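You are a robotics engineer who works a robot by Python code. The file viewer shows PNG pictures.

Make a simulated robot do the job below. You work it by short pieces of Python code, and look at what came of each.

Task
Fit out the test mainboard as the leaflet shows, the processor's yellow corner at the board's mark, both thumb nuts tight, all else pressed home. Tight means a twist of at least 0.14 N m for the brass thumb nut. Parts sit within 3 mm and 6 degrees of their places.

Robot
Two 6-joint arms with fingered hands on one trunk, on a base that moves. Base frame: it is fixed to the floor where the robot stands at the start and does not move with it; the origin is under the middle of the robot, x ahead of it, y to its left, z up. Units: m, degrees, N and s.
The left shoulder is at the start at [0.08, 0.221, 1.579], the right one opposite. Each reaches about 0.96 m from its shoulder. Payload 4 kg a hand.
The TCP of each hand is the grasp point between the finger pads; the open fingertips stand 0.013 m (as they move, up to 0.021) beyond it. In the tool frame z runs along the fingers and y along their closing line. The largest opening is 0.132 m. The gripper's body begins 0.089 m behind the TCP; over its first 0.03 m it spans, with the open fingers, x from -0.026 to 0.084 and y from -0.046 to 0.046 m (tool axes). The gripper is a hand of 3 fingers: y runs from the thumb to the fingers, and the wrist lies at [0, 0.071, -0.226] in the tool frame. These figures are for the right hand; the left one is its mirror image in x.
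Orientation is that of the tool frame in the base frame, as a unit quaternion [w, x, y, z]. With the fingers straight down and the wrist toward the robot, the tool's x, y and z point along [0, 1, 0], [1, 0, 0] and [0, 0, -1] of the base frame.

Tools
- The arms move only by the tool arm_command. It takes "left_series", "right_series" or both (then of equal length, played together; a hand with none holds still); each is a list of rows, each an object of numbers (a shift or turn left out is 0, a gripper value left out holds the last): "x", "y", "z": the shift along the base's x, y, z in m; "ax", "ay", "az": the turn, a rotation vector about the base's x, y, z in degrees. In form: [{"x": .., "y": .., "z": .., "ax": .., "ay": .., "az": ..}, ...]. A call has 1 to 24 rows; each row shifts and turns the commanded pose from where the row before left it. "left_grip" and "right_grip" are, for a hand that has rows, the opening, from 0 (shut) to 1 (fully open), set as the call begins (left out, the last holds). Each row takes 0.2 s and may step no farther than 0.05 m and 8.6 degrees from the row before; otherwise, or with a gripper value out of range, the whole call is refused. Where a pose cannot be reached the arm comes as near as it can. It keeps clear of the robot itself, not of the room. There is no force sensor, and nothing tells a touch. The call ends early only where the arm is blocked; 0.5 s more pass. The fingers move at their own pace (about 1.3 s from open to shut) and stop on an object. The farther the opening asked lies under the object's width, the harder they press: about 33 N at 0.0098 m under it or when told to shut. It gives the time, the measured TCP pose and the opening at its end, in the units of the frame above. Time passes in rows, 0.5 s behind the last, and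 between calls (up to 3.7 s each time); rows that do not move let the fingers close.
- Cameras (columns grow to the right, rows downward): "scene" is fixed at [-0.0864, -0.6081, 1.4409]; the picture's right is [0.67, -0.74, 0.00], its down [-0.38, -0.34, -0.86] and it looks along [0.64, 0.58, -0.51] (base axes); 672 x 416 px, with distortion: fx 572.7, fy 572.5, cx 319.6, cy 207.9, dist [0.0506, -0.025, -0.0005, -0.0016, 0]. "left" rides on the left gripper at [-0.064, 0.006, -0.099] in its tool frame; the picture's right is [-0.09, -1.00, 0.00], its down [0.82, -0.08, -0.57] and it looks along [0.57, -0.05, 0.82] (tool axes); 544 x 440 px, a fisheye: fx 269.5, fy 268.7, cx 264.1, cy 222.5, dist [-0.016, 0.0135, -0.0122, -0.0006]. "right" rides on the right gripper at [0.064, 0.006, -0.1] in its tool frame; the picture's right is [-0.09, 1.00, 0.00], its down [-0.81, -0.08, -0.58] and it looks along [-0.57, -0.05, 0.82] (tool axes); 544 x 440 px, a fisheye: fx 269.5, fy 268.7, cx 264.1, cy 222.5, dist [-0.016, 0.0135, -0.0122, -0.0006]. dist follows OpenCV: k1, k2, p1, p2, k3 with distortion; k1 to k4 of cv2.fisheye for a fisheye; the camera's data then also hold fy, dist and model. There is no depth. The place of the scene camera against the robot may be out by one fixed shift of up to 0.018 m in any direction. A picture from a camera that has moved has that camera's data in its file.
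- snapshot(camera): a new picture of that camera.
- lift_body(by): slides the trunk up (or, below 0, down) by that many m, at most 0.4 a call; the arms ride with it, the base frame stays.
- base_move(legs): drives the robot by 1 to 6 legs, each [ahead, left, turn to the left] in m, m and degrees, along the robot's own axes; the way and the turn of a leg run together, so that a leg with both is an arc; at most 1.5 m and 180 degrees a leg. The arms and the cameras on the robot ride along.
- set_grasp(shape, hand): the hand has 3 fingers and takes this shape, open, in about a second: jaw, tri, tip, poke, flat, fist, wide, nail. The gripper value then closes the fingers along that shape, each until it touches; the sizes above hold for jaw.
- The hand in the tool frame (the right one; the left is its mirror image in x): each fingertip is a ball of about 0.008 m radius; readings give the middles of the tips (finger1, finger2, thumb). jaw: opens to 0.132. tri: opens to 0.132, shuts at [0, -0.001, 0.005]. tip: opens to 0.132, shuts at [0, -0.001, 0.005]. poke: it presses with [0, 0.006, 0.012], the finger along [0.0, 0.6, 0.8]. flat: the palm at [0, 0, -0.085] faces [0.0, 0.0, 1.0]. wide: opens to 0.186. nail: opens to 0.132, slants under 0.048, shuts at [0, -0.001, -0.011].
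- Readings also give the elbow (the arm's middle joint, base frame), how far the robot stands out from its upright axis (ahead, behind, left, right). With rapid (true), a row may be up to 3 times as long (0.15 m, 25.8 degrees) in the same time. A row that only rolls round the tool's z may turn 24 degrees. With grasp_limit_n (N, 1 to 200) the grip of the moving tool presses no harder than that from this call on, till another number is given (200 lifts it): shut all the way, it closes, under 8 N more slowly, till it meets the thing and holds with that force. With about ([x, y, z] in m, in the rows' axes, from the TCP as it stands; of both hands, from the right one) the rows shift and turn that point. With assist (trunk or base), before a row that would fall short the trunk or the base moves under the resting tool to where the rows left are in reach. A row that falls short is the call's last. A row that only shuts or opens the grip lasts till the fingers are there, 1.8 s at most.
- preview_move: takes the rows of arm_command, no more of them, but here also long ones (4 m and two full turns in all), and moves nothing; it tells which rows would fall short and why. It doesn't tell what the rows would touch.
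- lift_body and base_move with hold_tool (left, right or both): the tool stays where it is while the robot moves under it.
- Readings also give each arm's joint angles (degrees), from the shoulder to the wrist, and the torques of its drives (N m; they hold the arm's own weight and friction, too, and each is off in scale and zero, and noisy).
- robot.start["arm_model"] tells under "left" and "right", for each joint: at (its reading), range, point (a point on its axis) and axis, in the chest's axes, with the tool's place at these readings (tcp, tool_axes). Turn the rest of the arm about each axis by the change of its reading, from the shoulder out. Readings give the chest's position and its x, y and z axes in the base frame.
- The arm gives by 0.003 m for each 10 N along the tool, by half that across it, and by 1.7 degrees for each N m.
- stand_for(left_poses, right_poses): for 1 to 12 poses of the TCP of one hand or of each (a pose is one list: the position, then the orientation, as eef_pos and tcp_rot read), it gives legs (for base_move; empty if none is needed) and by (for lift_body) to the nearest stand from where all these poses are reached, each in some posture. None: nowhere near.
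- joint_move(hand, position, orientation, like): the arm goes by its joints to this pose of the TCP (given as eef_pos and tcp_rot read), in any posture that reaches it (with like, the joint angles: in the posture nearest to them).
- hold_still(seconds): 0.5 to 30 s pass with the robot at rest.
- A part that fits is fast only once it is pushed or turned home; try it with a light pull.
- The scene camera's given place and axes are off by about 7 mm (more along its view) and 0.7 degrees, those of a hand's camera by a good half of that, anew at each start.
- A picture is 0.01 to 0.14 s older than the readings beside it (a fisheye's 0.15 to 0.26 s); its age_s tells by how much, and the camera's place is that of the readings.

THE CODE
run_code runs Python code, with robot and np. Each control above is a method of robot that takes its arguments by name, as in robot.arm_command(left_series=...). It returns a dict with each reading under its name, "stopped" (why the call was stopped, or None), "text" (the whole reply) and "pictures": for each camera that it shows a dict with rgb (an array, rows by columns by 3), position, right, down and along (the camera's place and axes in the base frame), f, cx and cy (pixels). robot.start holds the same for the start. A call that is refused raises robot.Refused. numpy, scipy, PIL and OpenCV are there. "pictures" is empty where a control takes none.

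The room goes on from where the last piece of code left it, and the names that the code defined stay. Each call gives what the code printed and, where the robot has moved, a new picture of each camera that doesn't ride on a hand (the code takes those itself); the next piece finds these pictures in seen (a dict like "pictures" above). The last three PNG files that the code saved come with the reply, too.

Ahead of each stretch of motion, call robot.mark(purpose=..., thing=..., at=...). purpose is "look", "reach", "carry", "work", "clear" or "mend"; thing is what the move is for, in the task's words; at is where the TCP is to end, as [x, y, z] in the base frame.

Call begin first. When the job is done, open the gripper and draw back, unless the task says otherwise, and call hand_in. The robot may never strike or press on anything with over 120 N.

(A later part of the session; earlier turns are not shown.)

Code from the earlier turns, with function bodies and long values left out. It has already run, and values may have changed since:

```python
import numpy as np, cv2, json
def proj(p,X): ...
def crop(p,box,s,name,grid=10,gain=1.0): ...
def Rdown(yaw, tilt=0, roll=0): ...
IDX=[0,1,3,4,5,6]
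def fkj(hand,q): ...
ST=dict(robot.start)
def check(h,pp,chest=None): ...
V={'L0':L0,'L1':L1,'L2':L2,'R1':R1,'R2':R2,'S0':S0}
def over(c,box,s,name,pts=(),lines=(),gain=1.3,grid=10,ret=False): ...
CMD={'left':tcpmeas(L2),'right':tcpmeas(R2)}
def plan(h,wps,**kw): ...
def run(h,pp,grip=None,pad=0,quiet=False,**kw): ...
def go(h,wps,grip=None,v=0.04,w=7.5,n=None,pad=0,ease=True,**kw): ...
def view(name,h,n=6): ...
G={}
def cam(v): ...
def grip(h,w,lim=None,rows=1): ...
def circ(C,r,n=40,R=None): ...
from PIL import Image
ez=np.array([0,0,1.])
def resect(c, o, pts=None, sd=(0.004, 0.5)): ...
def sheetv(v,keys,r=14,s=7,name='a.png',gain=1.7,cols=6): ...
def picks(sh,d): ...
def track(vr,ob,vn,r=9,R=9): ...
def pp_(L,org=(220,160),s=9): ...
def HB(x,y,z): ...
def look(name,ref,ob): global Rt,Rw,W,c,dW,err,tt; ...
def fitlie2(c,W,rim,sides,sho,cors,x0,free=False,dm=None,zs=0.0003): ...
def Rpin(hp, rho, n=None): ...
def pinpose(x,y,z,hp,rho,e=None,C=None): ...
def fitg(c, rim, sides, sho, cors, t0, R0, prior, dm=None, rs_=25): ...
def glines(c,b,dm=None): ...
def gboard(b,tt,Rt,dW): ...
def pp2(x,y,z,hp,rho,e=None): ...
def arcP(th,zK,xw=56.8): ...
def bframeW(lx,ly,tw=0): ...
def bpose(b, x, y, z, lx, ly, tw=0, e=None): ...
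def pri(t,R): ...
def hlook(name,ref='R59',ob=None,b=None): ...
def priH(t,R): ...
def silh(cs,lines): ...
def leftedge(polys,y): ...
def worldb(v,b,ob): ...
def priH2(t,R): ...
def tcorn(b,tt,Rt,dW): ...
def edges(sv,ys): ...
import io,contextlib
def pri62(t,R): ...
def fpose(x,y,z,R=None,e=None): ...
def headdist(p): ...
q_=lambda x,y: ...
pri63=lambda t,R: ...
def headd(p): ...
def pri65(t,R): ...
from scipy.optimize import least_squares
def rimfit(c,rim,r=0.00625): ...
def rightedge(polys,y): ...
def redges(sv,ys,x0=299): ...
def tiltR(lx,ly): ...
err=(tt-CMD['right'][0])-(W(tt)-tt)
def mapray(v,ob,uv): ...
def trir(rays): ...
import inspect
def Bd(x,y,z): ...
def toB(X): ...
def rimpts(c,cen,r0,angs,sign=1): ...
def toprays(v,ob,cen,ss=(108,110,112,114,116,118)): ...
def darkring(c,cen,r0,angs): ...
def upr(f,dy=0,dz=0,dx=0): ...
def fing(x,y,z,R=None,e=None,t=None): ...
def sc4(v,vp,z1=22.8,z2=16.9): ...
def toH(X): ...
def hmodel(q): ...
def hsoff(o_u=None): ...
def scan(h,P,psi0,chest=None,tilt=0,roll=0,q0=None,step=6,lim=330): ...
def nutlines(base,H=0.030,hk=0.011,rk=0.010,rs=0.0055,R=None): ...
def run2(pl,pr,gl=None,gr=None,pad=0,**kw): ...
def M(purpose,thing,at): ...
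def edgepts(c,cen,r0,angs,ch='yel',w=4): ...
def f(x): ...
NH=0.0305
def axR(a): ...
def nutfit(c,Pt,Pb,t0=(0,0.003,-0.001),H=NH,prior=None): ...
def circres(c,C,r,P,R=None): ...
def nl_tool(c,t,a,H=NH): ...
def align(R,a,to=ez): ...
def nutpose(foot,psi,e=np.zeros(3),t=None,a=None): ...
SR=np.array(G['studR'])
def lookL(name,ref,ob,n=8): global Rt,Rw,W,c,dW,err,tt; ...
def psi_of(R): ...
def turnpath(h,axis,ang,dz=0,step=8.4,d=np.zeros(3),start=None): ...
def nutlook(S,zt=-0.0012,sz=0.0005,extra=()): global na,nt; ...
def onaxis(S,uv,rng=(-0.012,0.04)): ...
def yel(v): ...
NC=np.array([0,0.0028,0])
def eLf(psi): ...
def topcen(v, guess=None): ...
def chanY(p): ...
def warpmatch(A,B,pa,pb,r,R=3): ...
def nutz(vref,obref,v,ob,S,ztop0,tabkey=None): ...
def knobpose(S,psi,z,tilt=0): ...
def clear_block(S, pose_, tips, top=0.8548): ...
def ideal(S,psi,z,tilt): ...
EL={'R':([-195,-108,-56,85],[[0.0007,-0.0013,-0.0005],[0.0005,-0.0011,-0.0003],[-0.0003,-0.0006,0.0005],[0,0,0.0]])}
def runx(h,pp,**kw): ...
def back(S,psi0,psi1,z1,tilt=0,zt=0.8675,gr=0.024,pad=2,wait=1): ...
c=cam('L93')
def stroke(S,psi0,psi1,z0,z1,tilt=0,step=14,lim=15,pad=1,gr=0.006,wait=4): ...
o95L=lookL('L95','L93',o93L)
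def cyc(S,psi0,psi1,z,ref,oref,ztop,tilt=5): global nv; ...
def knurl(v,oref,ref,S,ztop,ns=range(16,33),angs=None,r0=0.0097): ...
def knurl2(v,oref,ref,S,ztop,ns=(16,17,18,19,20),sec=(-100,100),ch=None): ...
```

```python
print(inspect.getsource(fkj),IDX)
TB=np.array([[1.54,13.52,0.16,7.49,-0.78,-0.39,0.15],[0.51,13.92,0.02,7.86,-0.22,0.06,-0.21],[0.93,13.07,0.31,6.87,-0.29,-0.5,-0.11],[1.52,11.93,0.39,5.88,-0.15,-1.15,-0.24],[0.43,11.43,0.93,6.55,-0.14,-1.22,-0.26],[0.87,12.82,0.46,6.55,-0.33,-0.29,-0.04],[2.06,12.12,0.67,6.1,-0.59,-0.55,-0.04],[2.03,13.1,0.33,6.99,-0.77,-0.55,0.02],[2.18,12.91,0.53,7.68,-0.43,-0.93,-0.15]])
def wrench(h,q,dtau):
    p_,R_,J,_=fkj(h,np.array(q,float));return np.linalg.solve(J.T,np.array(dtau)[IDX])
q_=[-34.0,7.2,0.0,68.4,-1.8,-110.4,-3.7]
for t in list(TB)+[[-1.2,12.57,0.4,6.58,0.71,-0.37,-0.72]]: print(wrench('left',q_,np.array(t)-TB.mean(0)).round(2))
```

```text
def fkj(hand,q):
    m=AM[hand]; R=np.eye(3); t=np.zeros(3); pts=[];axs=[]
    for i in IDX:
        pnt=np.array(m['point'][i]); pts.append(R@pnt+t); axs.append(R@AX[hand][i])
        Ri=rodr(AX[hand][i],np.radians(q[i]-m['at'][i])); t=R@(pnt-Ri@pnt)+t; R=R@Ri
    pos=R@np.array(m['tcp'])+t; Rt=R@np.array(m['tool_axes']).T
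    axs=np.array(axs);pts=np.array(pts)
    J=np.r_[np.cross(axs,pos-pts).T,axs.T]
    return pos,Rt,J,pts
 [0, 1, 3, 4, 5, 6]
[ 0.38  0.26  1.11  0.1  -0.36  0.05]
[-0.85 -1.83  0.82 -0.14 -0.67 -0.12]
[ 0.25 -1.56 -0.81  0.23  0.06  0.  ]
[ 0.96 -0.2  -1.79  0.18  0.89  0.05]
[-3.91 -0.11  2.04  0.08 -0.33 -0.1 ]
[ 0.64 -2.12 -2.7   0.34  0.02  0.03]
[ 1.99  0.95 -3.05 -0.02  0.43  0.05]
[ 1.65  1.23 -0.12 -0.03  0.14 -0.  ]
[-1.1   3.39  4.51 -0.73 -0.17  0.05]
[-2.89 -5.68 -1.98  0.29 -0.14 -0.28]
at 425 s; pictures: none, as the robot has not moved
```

```python
k0=knobpose(SR,85,0.8595,5)
run('left',[CMD['left']]+[k0]*4,grip=0.006,grasp_limit_n=16);t0_=np.array(ST['left_joint torques']);print(ST['left_fingertips'])
view('L106','left',10)
run('left',[k0]+[knobpose(SR,85-9*i,0.8596,5) for i in(1,2,3)],pad=1);print(ST['left_fingertips'],wrench('left',ST['left_joint angles'],np.array(ST['left_joint torques'])-t0_).round(2))
view('L107','left',10)
a=over(cam('L106'),(220,180,290,245),8,'a.png',gain=1.3);b=over(cam('L107'),(220,180,290,245),8,'a.png',gain=1.3);Image.fromarray(np.hstack([a,b])).save('a.png')
```

```text
left t426.5 at [0.5026 0.015  0.86  ] err mm [-1.1 -0.6 -2.8] deg [ 0.16 -0.14  0.17] w 0.0122 q [-27.1, -3.7, 0.0, 80.8, 35.2, -66.4, 100.9] tau [1.17, 6.93, 0.15, 6.46, 0.33, -0.12, -0.06] stopped None
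[[-0.0122, 0.0136, 0.0053], [0.0127, 0.0141, 0.0048], [0.0001, -0.0133, 0.0016]]
left t427.6 at [0.5001 0.0171 0.8605] err mm [-2.2  0.9 -2.7] deg [-0.1  -0.35  0.63] w 0.0121 q [-26.5, -0.5, 0.0, 77.3, 35.2, -81.6, 78.2] tau [1.0, 11.18, 0.25, 6.94, 0.16, 0.08, -0.45] stopped None
[[-0.0122, 0.0136, 0.0053], [0.0118, 0.0116, 0.0043], [-0.0002, -0.0125, 0.0032]] [ 9.34 -4.5  -3.32  0.84  1.85 -0.74]
at 428 s; pictures: scene, a.png
```

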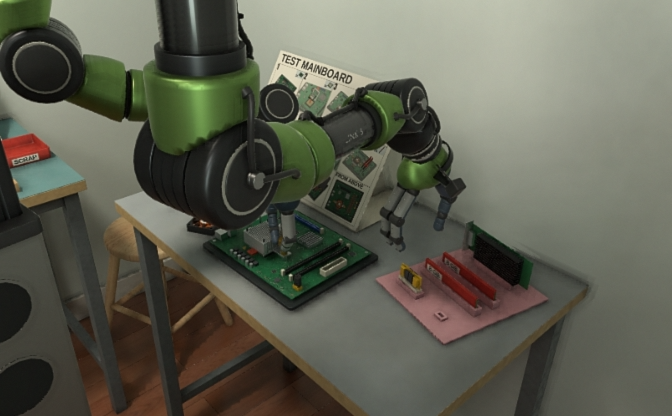

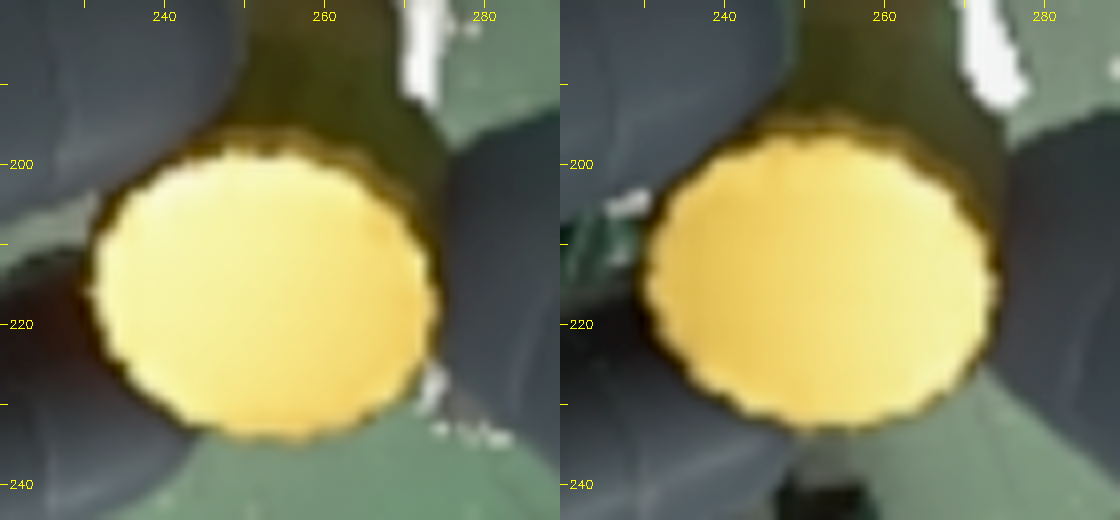

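```python
view('L107b','left',30)
def unwrap(v,cen,a=21.5,b=18.3,rot=np.radians(8)):
    g=V[v]['rgb'].astype(np.float32).mean(2)
    th=np.radians(np.arange(0,360,0.5));rs=np.linspace(0.7,1.25,56)
    u=np.outer(rs,a*np.cos(th));w=np.outer(rs,b*np.sin(th));X=cen[0]+u*np.cos(rot)-w*np.sin(rot);Y=cen[1]+u*np.sin(rot)+w*np.cos(rot)
    return cv2.remap(g,X.astype(np.float32),Y.astype(np.float32),cv2.INTER_LANCZOS4)
U=[unwrap('L106',(252.3,216.3)),unwrap('L107b',(252.0,215.0))]
im=np.vstack([cv2.resize(u,None,fx=1.6,fy=4,interpolation=cv2.INTER_CUBIC) for u in U]).clip(0,255).astype(np.uint8);Image.fromarray(im).save('a.png')
from scipy.ndimage import gaussian_filter1d
th=np.radians(np.arange(0,360,0.5))
for u in U:
    hi=u[:8].mean(0);lo=u[-12:].mean(0);r=((u-lo)/(hi-lo)).clip(0,1).mean(0);r=r-gaussian_filter1d(r,20,mode='wrap')
    F={n:(r*np.exp(-1j*n*th)).mean() for n in range(14,30)};print({n:(float(round(abs(F[n])*1e3,1)),int(np.degrees(-np.angle(F[n])))) for n in F})
```

```text
{14: (0.7, -156), 15: (3.4, -140), 16: (0.7, 15), 17: (7.7, -20), 18: (8.7, -127), 19: (6.3, -65), 20: (3.4, 21), 21: (2.3, 44), 22: (1.2, -170), 23: (1.8, 146), 24: (1.0, 67), 25: (0.9, 60), 26: (0.9, -140), 27: (2.2, 23), 28: (1.7, 161), 29: (0.3, -5)}
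{14: (1.1, 22), 15: (0.3, -108), 16: (3.6, -42), 17: (5.0, -68), 18: (12.5, 165), 19: (6.4, -85), 20: (0.7, 59), 21: (1.8, 30), 22: (1.0, 160), 23: (0.9, 73), 24: (2.0, 116), 25: (1.9, 151), 26: (1.2, -139), 27: (0.5, -138), 28: (1.4, -116), 29: (0.6, 2)}
at 428 s; pictures: a.png
```

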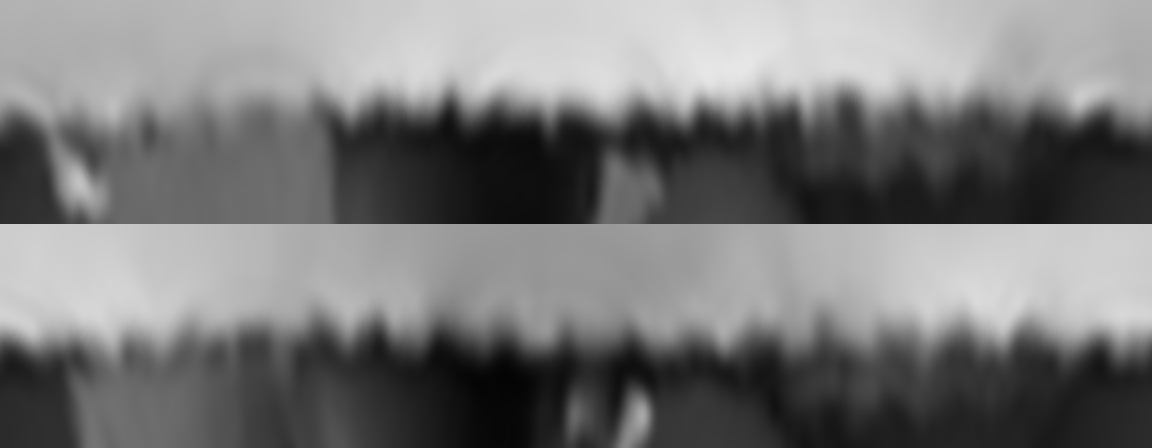

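```python
run('left',[CMD['left'],knobpose(SR,48,0.8604,5)],pad=2);print(ST['left_fingertips'])
view('L108','left',30)
def ribphase(v,cen,**kw):
    cen=np.array(cen,float)
    for it in range(4):
        u=unwrap(v,cen,**kw);hi=u[:8].mean(0);lo=u[-12:].mean(0);r=((u-lo)/(hi-lo)).clip(0,1).mean(0)*0.55+0.7
        f1=(r*np.exp(1j*th)).mean()*2;cen+=[f1.real*21.5,f1.imag*18.3]
    r=r-gaussian_filter1d(r,20,mode='wrap');F=(r*np.exp(-1j*18*th)).mean();return cen.round(1),float(round(abs(F)*1e3,1)),int(np.degrees(-np.angle(F)))
for v in('L106','L107b','L108'): print(v,ribphase(v,(252.2,215.5)))
a=over(cam('L107b'),(220,180,290,245),8,'a.png',gain=1.3);b=over(cam('L108'),(220,180,290,245),8,'a.png',gain=1.3);Image.fromarray(np.hstack([a,b])).save('a.png')
```

```text
left t428.3 at [0.4997 0.0176 0.8607] err mm [-2.1  1.  -3.4] deg [-0.11 -0.03  0.74] w 0.0121 q [-26.7, 0.9, 0.0, 75.8, 33.7, -87.0, 70.5] tau [1.07, 13.75, 0.43, 7.97, 0.33, 0.75, -0.78] stopped None
[[-0.0122, 0.0136, 0.0053], [0.0118, 0.0116, 0.0043], [-0.0002, -0.0125, 0.0032]]
L106 (array([252.6, 216.1]), 4.2, -128)
L107b (array([252.2, 214.7]), 6.1, 162)
L108 (array([252.3, 214.2]), 5.3, 85)
at 428 s; pictures: scene, a.png
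```

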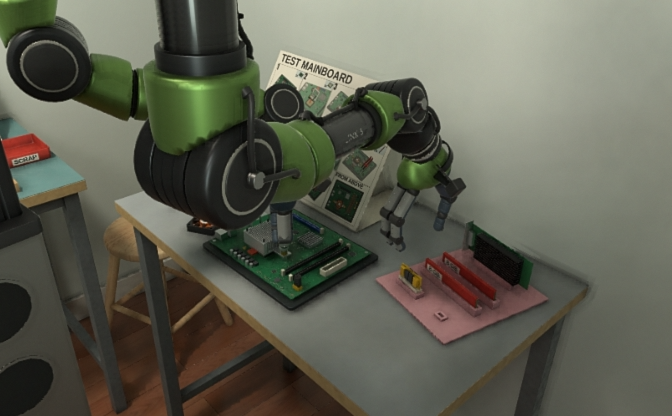

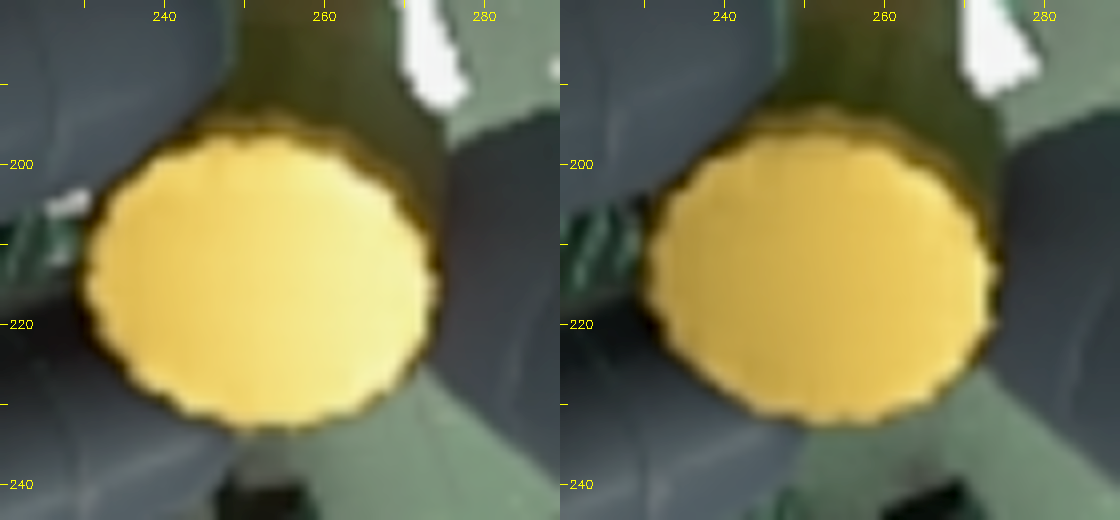

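```python
k=knobpose(SR,48,0.8608,5)
run('left',[CMD['left'],k,k,k,knobpose(SR,41,0.8610,5),knobpose(SR,34,0.8610,5)],grip=0.003,grasp_limit_n=22,pad=2);print(ST['left_fingertips'])
view('L109','left',30)
print(ribphase('L109',(252.2,215.5)))
a=over(cam('L108'),(200,160,300,255),6,'a.png',gain=1.3);b=over(cam('L109'),(200,160,300,255),6,'a.png',gain=1.3);Image.fromarray(np.hstack([a,b])).save('a.png')
```

```text
left t429.9 at [0.4984 0.0163 0.8629] err mm [-2.9 -0.9 -1.9] deg [0.1  0.11 0.67] w 0.012 q [-27.3, 2.7, 0.0, 73.8, 30.5, -93.9, 59.4] tau [0.85, 14.63, 0.45, 7.91, 0.36, 0.09, -0.63] stopped None
[[-0.0122, 0.0136, 0.0053], [0.0118, 0.0116, 0.0043], [-0.0002, -0.0125, 0.0032]]
(array([252.7, 213.6]), 3.9, 60)
at 430 s; pictures: scene, a.png
```

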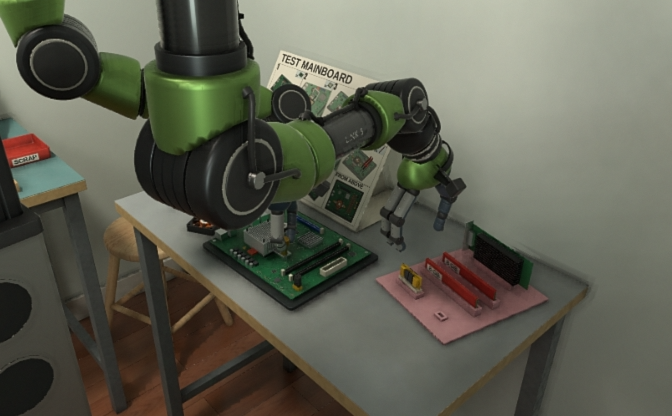

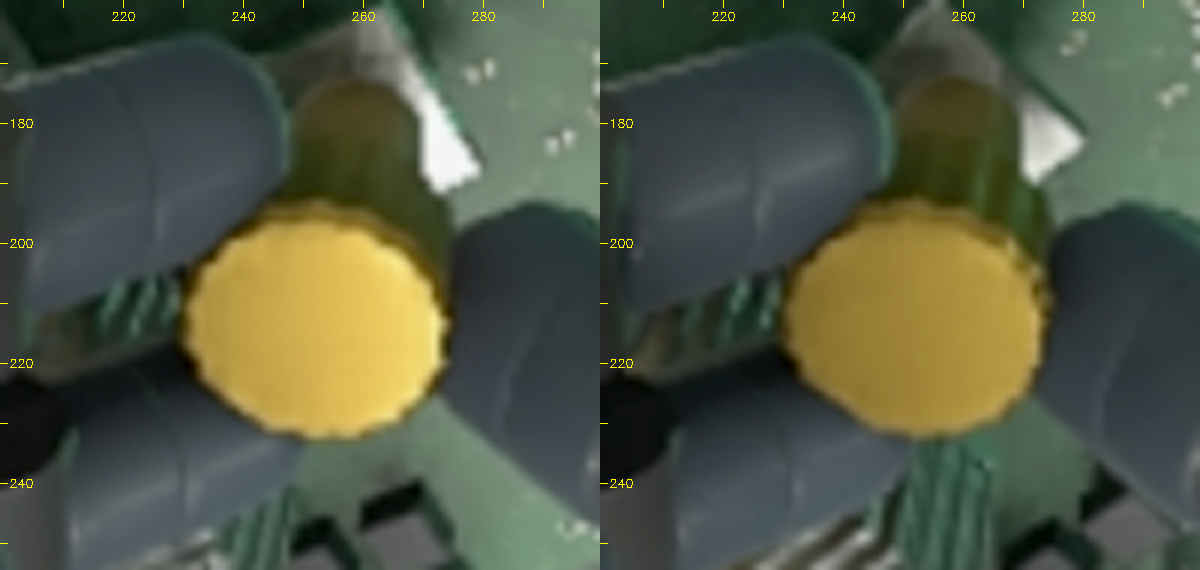

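```python
run('left',[CMD['left']]+[knobpose(SR,ps,0.8606,5) for ps in(22,10,-3,-15,-28)],pad=2);print(ST['left_fingertips'])
view('L110','left',30);print(ribphase('L110',(252.2,215.5)))
t1_=np.array(ST['left_joint torques'])
run('left',[CMD['left'],knobpose(SR,-38,0.8604,5)],pad=0);print(ST['left_fingertips'],wrench('left',ST['left_joint angles'],np.array(ST['left_joint torques'])-TB.mean(0)).round(2))
view('L111','left',30);print(ribphase('L111',(252.2,215.5)))
a=over(cam('L110'),(200,160,300,255),6,'a.png',gain=1.3);b=over(cam('L111'),(200,160,300,255),6,'a.png',gain=1.3);Image.fromarray(np.hstack([a,b])).save('a.png')
```

```text
left t431.4 at [0.5012 0.0227 0.8606] err mm [ 0.1  2.  -4.4] deg [-0.25  0.23  1.23] w 0.0114 q [-32.7, 7.4, 0.0, 68.0, 3.9, -110.3, 6.1] tau [-1.45, 14.88, 0.62, 7.57, 1.38, 0.02, -1.04] stopped None
[[-0.0121, 0.0161, 0.0049], [0.012, 0.0063, 0.0021], [-0.0002, -0.0125, 0.0032]]
(array([252.2, 209.6]), 7.6, -82)
left t432.1 at [0.5019 0.0233 0.8619] err mm [ 0.5  2.1 -3. ] deg [-0.33  0.16  1.01] w 0.0109 q [-33.8, 7.3, 0.0, 68.2, -1.5, -110.3, -3.2] tau [-1.64, 14.59, 0.47, 8.27, 1.32, 0.28, -1.04] stopped None
[[-0.0119, 0.0158, 0.0062], [0.012, 0.0056, 0.002], [-0.0002, -0.0125, 0.0032]] [-3.38 -6.73  1.19 -0.44 -0.58 -0.32]
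(array([252.2, 208.4]), 9.4, -170)
at 432 s; pictures: scene, a.png
```

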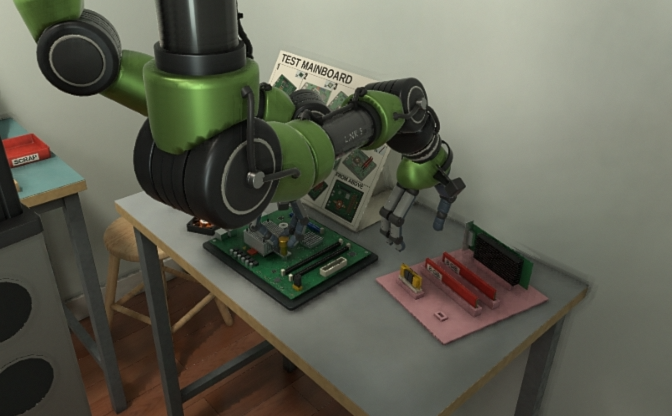

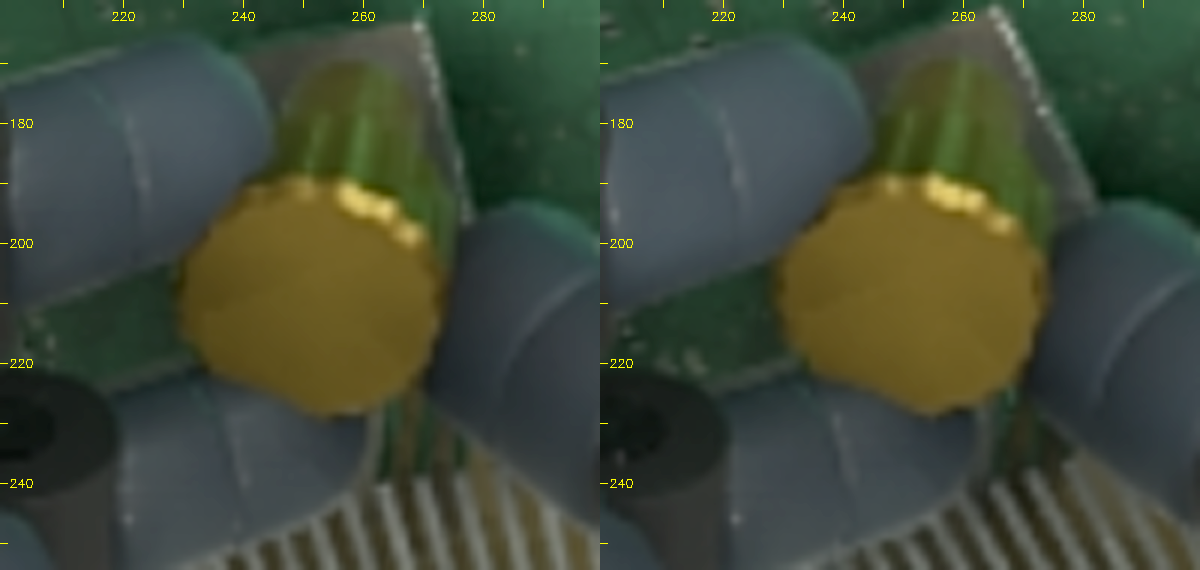

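```python
p,R=CMD['left']
M('clear','brass thumb nut',p+ez*0.03)
run('left',[(p,R),(p+ez*0.001,R),(p+ez*0.008,R),(p+[0,0.004,0.028],R)],grip=0.030)
nB=np.array([0.5013,0.3527,0.8315]);RB_=Rdown(40,5)
hovB=(nB+ez*0.024-RB_@NC+np.array([0.0005,0.0005,0]),RB_)
M('reach','brass thumb nut',nB)
pp=plan('left',[(np.array([0.503,0.12,0.905]),Rdown(-10,8)),(np.array([0.502,0.30,0.895]),Rdown(35,6)),(hovB[0]+[0,-0.005,0.014],RB_),hovB],v=0.045,w=8.4)
print(len(pp),check('left',pp))
run('left',pp,pad=3)
view('L112','left',10);c=cam('L112')
Image.fromarray(cv2.resize(c['rgb'],None,fx=2,fy=2,interpolation=cv2.INTER_CUBIC)).save('b.png')
over(c,(228,150,288,215),15,'a.png',lines=nutlines(np.r_[nB[:2],0.801],0.0305,0.01,0.0098,0.0059),gain=1.5)
```

```text
left t433.3 at [0.5001 0.0237 0.8895] err mm [-1.3 -1.5 -3.4] deg [-0.36  0.24  0.39] w 0.0309 q [-33.8, 5.7, 0.0, 74.7, -2.1, -115.3, -4.1] tau [1.54, 11.35, -0.45, 5.94, -0.21, -0.44, -0.18] stopped None
13 ([-1, -1, -2, -2, -1, -1, -1, -1, -1, 0, 0, 2, 5], array([  26.,    2.,    0.,   74.,    9., -110.,   15.]))
left t436.4 at [0.4982 0.3497 0.8504] err mm [-1.5 -1.7 -4.9] deg [-0.07 -0.29 -0.01] w 0.0306 q [26.1, 1.7, 0.0, 72.8, 8.6, -108.2, 14.1] tau [0.94, 8.79, 0.51, 6.05, -0.09, -0.32, -0.15] stopped None
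at 436 s; pictures: scene, b.png, a.png
```

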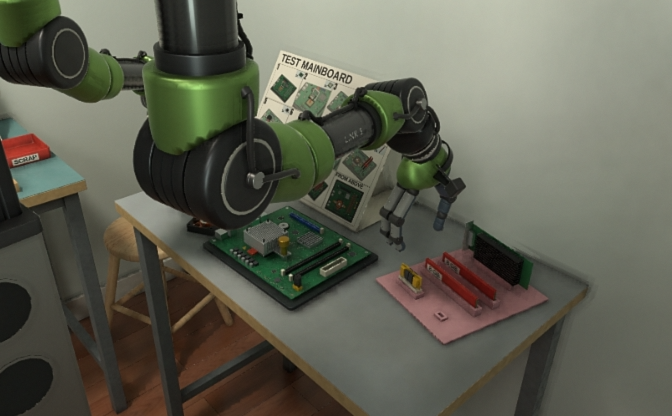

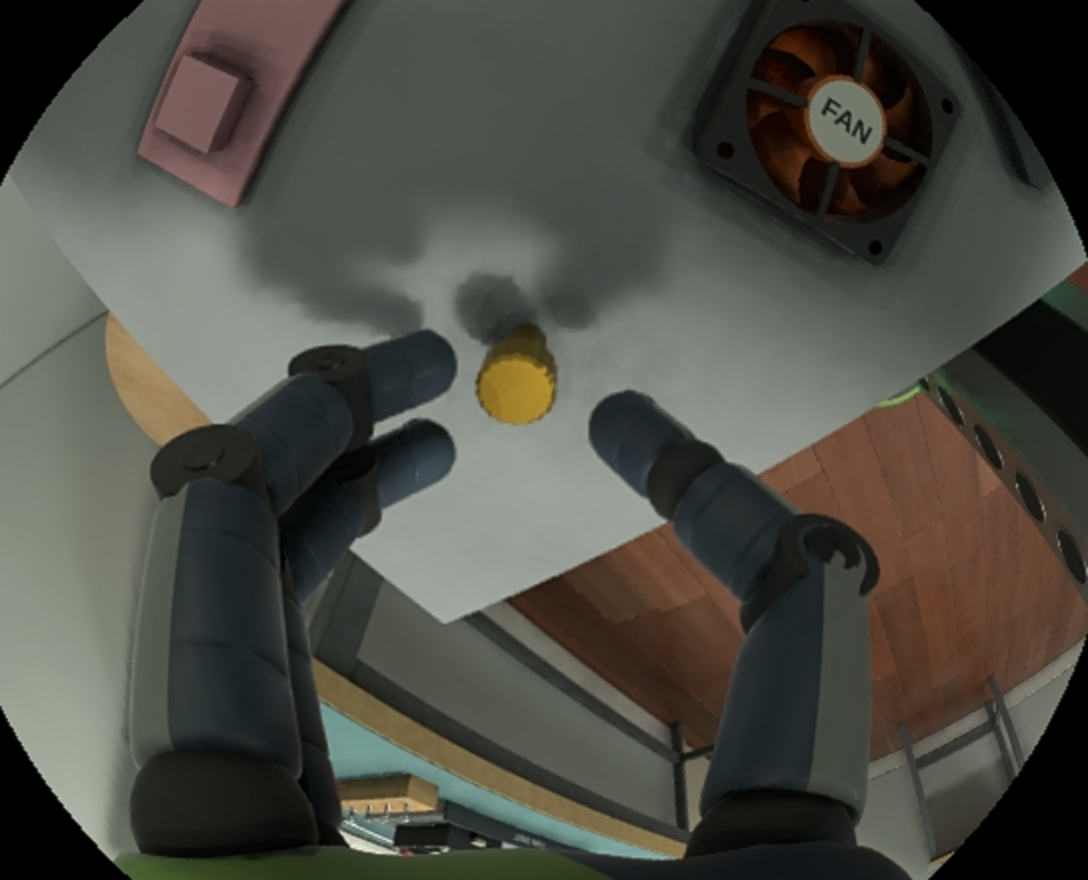

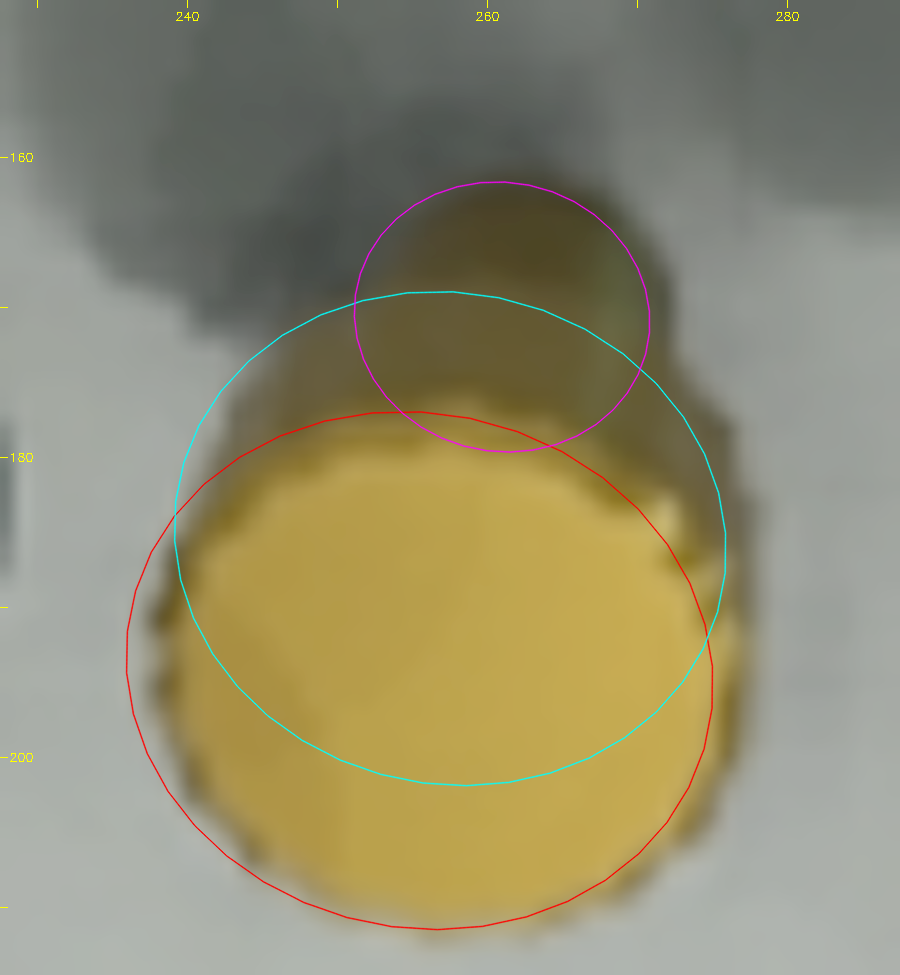

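```python
Pt=edgepts(c,(257.5,194.5),18.8,np.arange(-20,201,12));Pb=edgepts(c,(262.5,170),9.5,np.arange(235,356,13),w=3)
def f(x):
    b=np.r_[x[:2],x[2]];return np.r_[circres(c,b+ez*NH,0.0098,Pt)/.4,circres(c,b,0.0059,Pb)/.4,(x[2]-0.801)/0.001]
s=least_squares(f,[0.5013,0.352,0.801],x_scale=1e-3,diff_step=1e-5,loss='soft_l1');print(s.x.round(4),np.sqrt(np.mean(s.fun**2)))
tt,Rt=c['tcp'];topB=s.x+ez*NH;print(tt,'top in tool',(Rt.T@(topB-tt)*1e3).round(1),ST['chest position'])
p,R=CMD['left'];d=(topB-ez*0.0045)-(tt+Rt@(NC+[0,0,0.0043]));print(d*1e3)
go('left',[(p+np.r_[d[:2],d[2]*0.5],R),(p+d,R)],grip=0.024,n=3)
grip('left',0.006,lim=15,rows=3)
view('L113','left',8);c=cam('L113');tt,Rt=c['tcp'];W=lambda X:X;Rw=np.eye(3)
nt,na=np.array([0,0.0035,0.0]),np.array([0,0.09,-0.996])
fs,ax=nutlook(np.r_[s.x[:2],0.801],zt=-0.0002,sz=0.001)
over(c,(205,150,305,245),10,'a.png',lines=nl_tool(c,nt,na),gain=1.6)
```

```text
[0.5003 0.3525 0.7997] 0.8989457029734333
[0.49838843 0.34931103 0.85016485] top in tool [ 1.3  1.7 20.2] [0.1246, 0.0006, 1.5839]
[ -0.57835997   1.17046711 -20.41267539]
left t437.7 at [0.4986 0.3518 0.8302] err mm [-0.5 -0.8 -4.6] deg [-0.07 -0.29 -0.01] w 0.0237 q [26.4, 3.3, 0.0, 67.4, 8.3, -104.5, 13.2] tau [1.18, 9.61, 0.42, 5.34, 0.05, -0.38, -0.18] stopped None
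left t439.2 w 0.012 tips [[-0.0123, 0.0153, 0.0052], [0.0114, 0.0125, 0.004], [0.0, -0.0132, 0.004]] at [0.4987, 0.3518, 0.8301] stopped None
TOOL top [0.6  3.84 0.72] foot [ 0.7   0.71 31.06] tilt x,y deg [-0.2  5.9] rms 0.94
foot-stud [ 0.79  1.72 -1.15] top-stud [ 1.06  1.99 29.35] axis [0.009 0.009 1.   ]
at 439 s; pictures: scene, a.png
```

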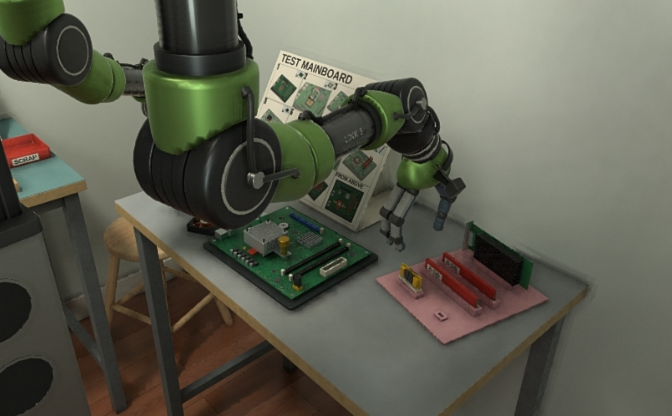

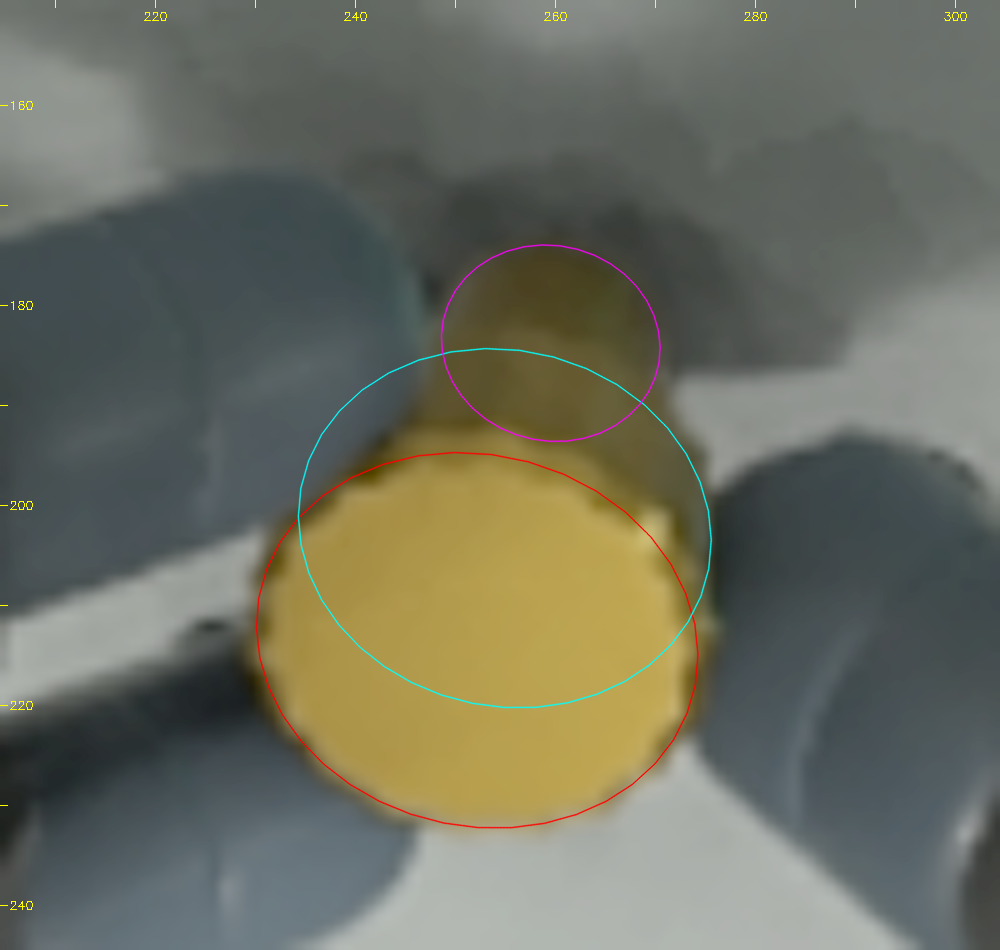

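```python
CMD['left']=(CMD['left'][0]-ez*0.0035,CMD['left'][1])
p,R=CMD['left'];SL=np.r_[G['studL'][:2],0.8402];hv=nutpose(SL+ez*0.006,52,e=np.array([-0.0008,-0.0005,0]))
M('carry','brass thumb nut',nutpose(SL-ez*0.005,52)[0])
pp=plan('left',[(p+ez*0.02,R),(p+[0.002,-0.035,0.048],nutpose(SL,48)[1]),(hv[0]+[-0.001,0.035,0.010],hv[1]),(hv[0]+ez*0.005,hv[1]),hv],v=0.04)
ms=check('left',pp);print(len(pp),ms);assert min(ms[0])>=1
run('left',pp,pad=3)
view('L114','left',12);c=cam('L114');print(ST['left_fingertips'])
s114=sheetv('L114',['r1n','r2n','r1f','r2f','cA','cB','sNR','sFR','sNL','sFL','cC','cD','cE','fan','pp','coin'],name='a.png')
crop(c,(215,150,295,245),10,'b.png',gain=1.6)
```

```text
9 ([9, 5, 4, 5, 7, 10, 13, 16, 18], array([-11.,  -4.,   0.,  84.,  30., -96.,  62.]))
left t441.6 at [0.5108 0.1186 0.8757] err mm [-0.5 -1.6 -1.3] deg [-0.14 -0.4  -0.02] w 0.0112 q [-10.7, -4.4, 0.0, 84.2, 30.2, -95.5, 61.4] tau [1.56, 8.37, 0.32, 6.41, 0.29, -0.21, -0.21] stopped None
[[-0.012, 0.0138, 0.0055], [0.0122, 0.0127, 0.0037], [0.0, -0.0132, 0.004]]
at 442 s; pictures: scene, a.png, b.png
```

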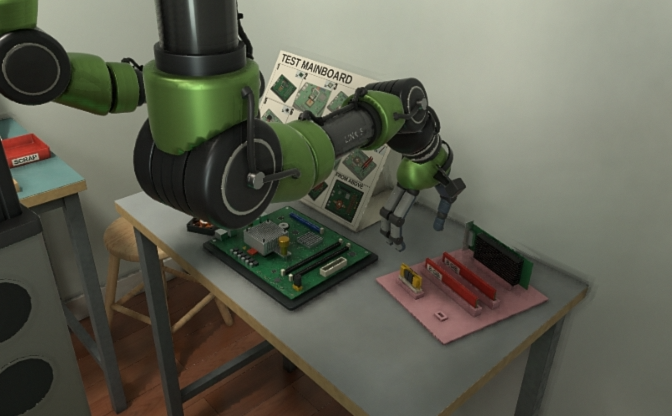

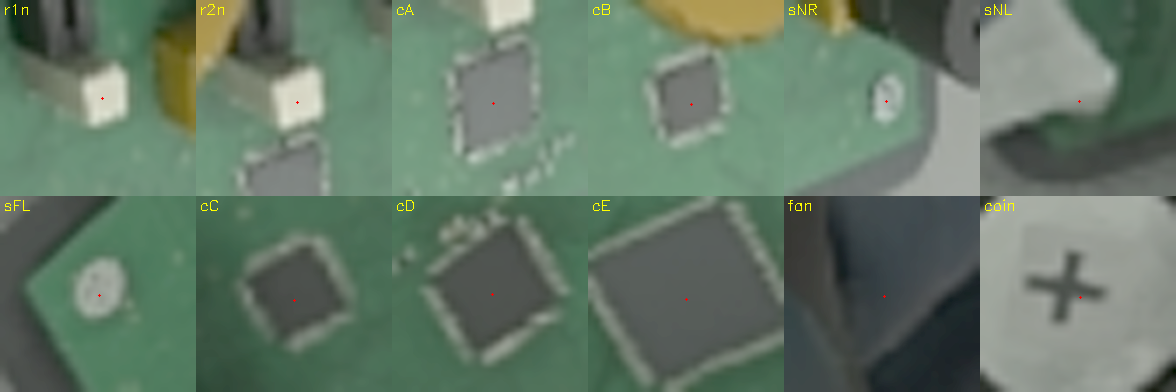

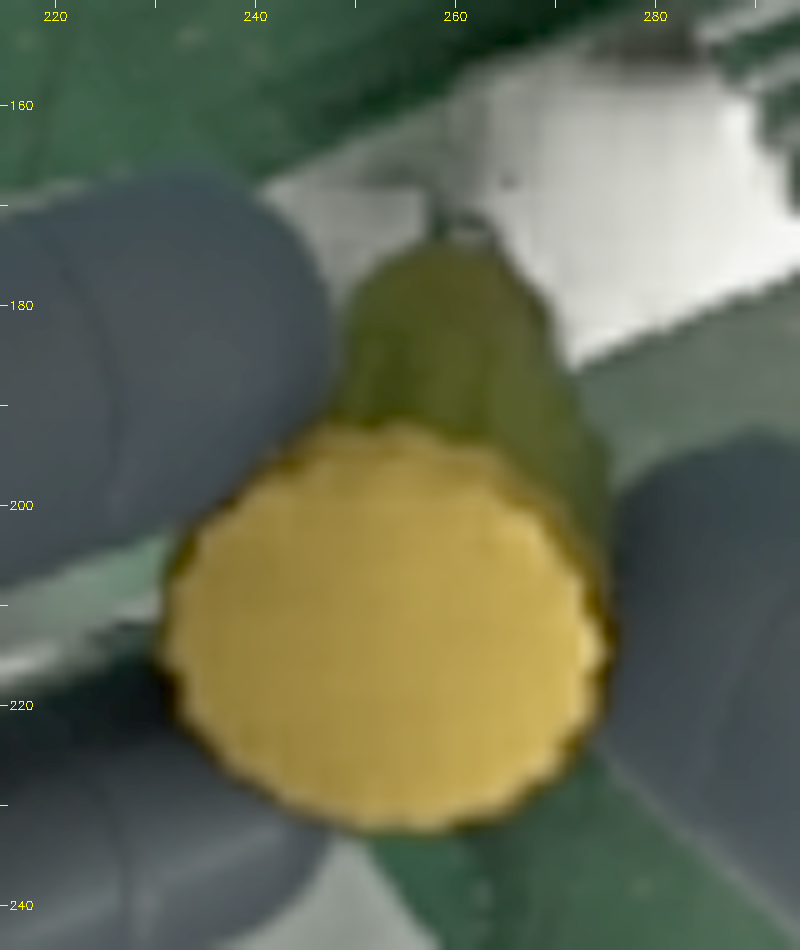

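```python
o114=picks(s114,dict(r1n=(104,95),r2n=(297,96),cA=(494,100),cB=(688,97),sNR=(887,98),sFL=(99,288),cC=(297,292),cD=(494,291),cE=(690,294)))
o114=lookL('L114','L114',o114)
fs,ax=nutlook(SL,zt=0.0,sz=0.0005,extra=pp_([(400,424),(330,432),(480,450)],(215,150),10))
print(proj(c,W(SL-ez*0.008)[None]))
over(c,(238,160,280,200),22,'b.png',lines=nl_tool(c,nt,na)+[circ(W(SL-ez*0.008),0.002),circ(W(SL),0.002)],gain=1.6)
over(c,(215,150,295,245),10,'a.png',lines=nl_tool(c,nt,na),gain=1.6)
```

```text
L114 n 9 max res 0.7 err [-0.45 -1.29 -0.66] tips [[-0.012, 0.0138, 0.0055], [0.0122, 0.0127, 0.0037], [0.0, -0.0132, 0.004]]
TOOL top [-1.33  3.52 -1.03] foot [ 0.26  1.11 29.33] tilt x,y deg [-3.   4.5] rms 1.32
foot-stud [ 0.87 -0.84  7.12] top-stud [ 1.37 -2.25 37.59] axis [ 0.021 -0.049  0.999]
[[261.36953473 175.20607568]]
at 442 s; pictures: b.png, a.png
```

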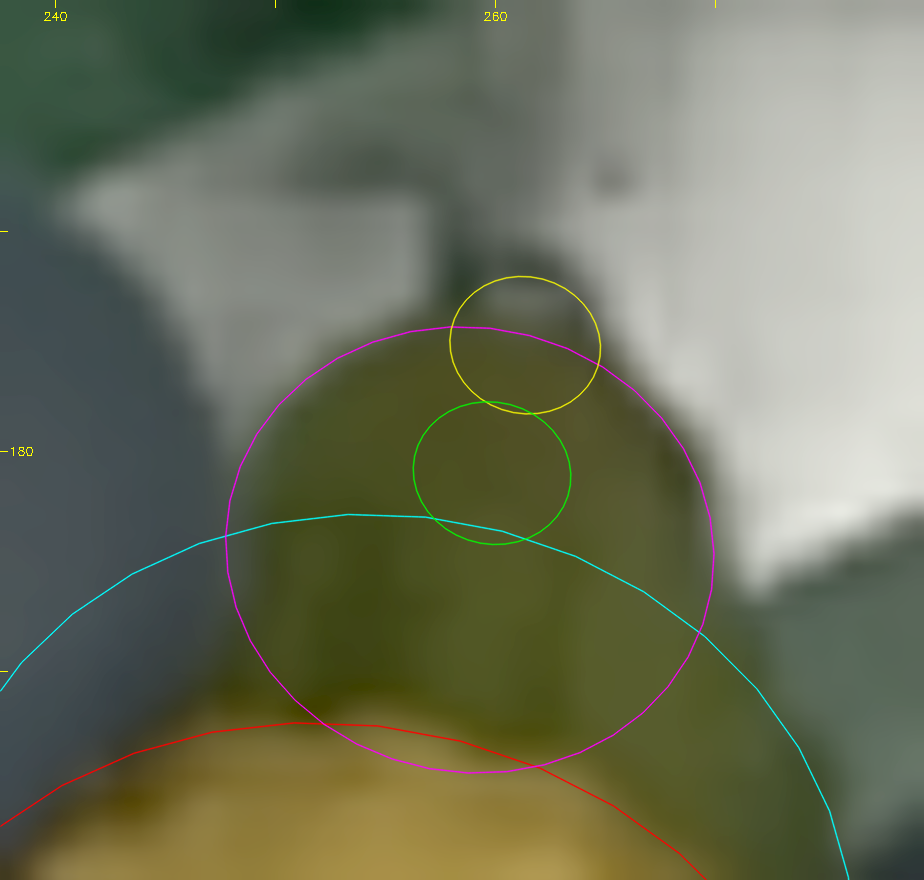

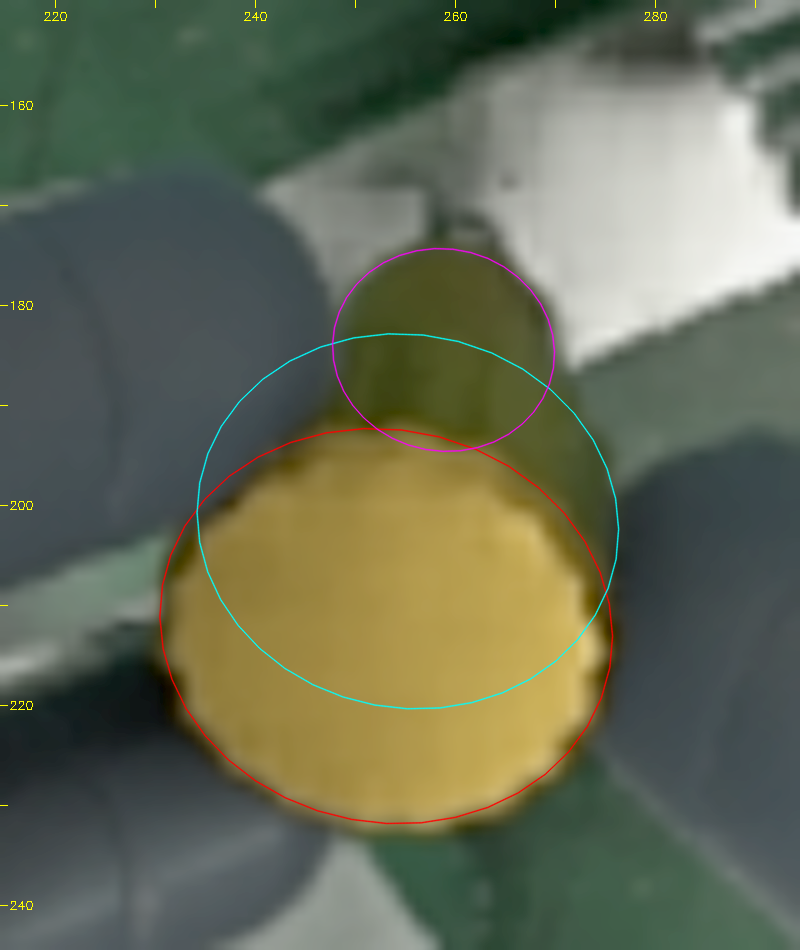

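```python
p,R=CMD['left'];d=np.array([-0.0008,0.0011,0])
run('left',[(p,R),(p+d-ez*0.003,R),(p+d-ez*0.0055,R)],pad=3)
o115=lookL('L115','L114',o114,n=12)
nt,na=np.array([0,0.0036,0.0]),np.array([0,0.09,-0.996])
fs,ax=nutlook(SL,zt=0.0,sz=0.0003)
print('foot on axis',onaxis(SL,proj(c,(tt+Rt@(nt-NH*na))[None])[0]))
over(c,(215,150,295,245),10,'a.png',lines=nl_tool(c,nt,na)+[circ(W(SL-ez*0.008),0.002),circ(W(SL),0.002)],gain=1.6)
```

```text
left t442.7 at [0.5102 0.1207 0.8706] err mm [-0.3 -0.6 -0.9] deg [-0.14 -0.4  -0.02] w 0.0114 q [-10.6, -4.3, 0.0, 83.2, 30.2, -94.7, 60.7] tau [1.29, 7.48, 0.41, 6.54, 0.31, -0.23, -0.17] stopped None
L115 n 8 max res 0.7 err [ 0.3  -1.29 -0.58] tips [[-0.012, 0.0138, 0.0055], [0.0122, 0.0127, 0.0037], [0.0, -0.0132, 0.004]]
TOOL top [0.28 3.53 0.66] foot [ 0.82  1.22 31.06] tilt x,y deg [-1.   4.3] rms 1.02
foot-stud [ 0.53  0.82 -0.03] top-stud [ 0.16 -0.07 30.45] axis [-0.006 -0.031  1.   ]
foot on axis (np.float64(0.4), array([-1.7, -0.4]))
at 443 s; pictures: scene, a.png
```

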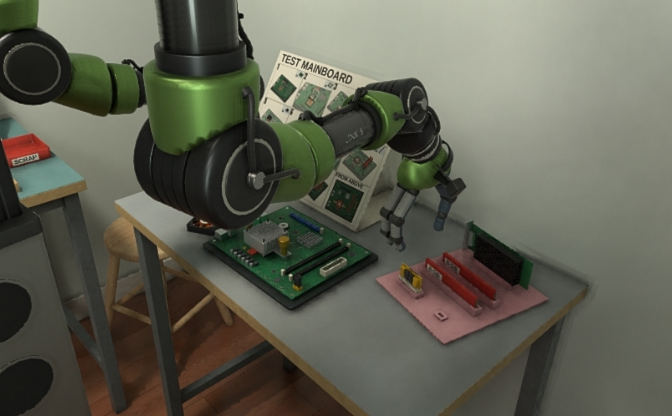

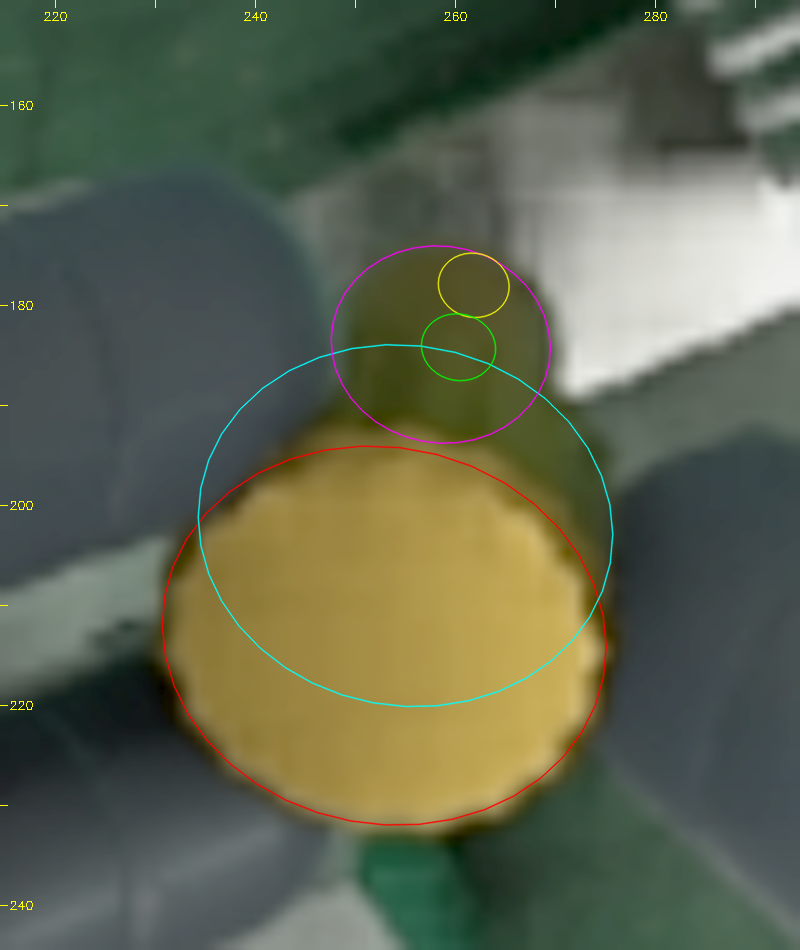

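```python
p,R=CMD['left'];d=np.array([-0.0004,-0.00055,0]);axp=SL-np.r_[err[:2],0]
M('work','brass thumb nut',p-ez*0.007)
st=(p+d-ez*0.004,R)
pp=[(p,R),(p+d-ez*0.001,R)]+turnpath('left',axp,-42,-0.003,start=st);print(check('left',pp))
run('left',pp,pad=3)
view('L116','left',12);c=cam('L116');print(ST['left_fingertips'])
s116=sheetv('L116',['r1n','r2n','r1f','r2f','cA','cB','sNR','sFR','sNL','sFL','cC','cD','cE','fan','pp','coin'],name='a.png')
crop(c,(215,150,295,245),10,'b.png',gain=1.6)
```

```text
([19, 19, 20, 16, 13, 10, 8, 6], array([ -14.,   -0.,    0.,   78.,   14., -109.,   25.]))
left t445.3 at [0.5076 0.1222 0.864 ] err mm [-0.6 -0.8 -0.5] deg [-0.27 -0.79  0.38] w 0.012 q [-14.1, -1.0, 0.0, 78.5, 14.5, -107.8, 25.1] tau [0.97, 7.04, 0.5, 4.75, 0.34, -0.55, -0.22] stopped None
[[-0.012, 0.0138, 0.0055], [0.0122, 0.0127, 0.0037], [0.0001, -0.0132, 0.0028]]
at 445 s; pictures: scene, a.png, b.png
```

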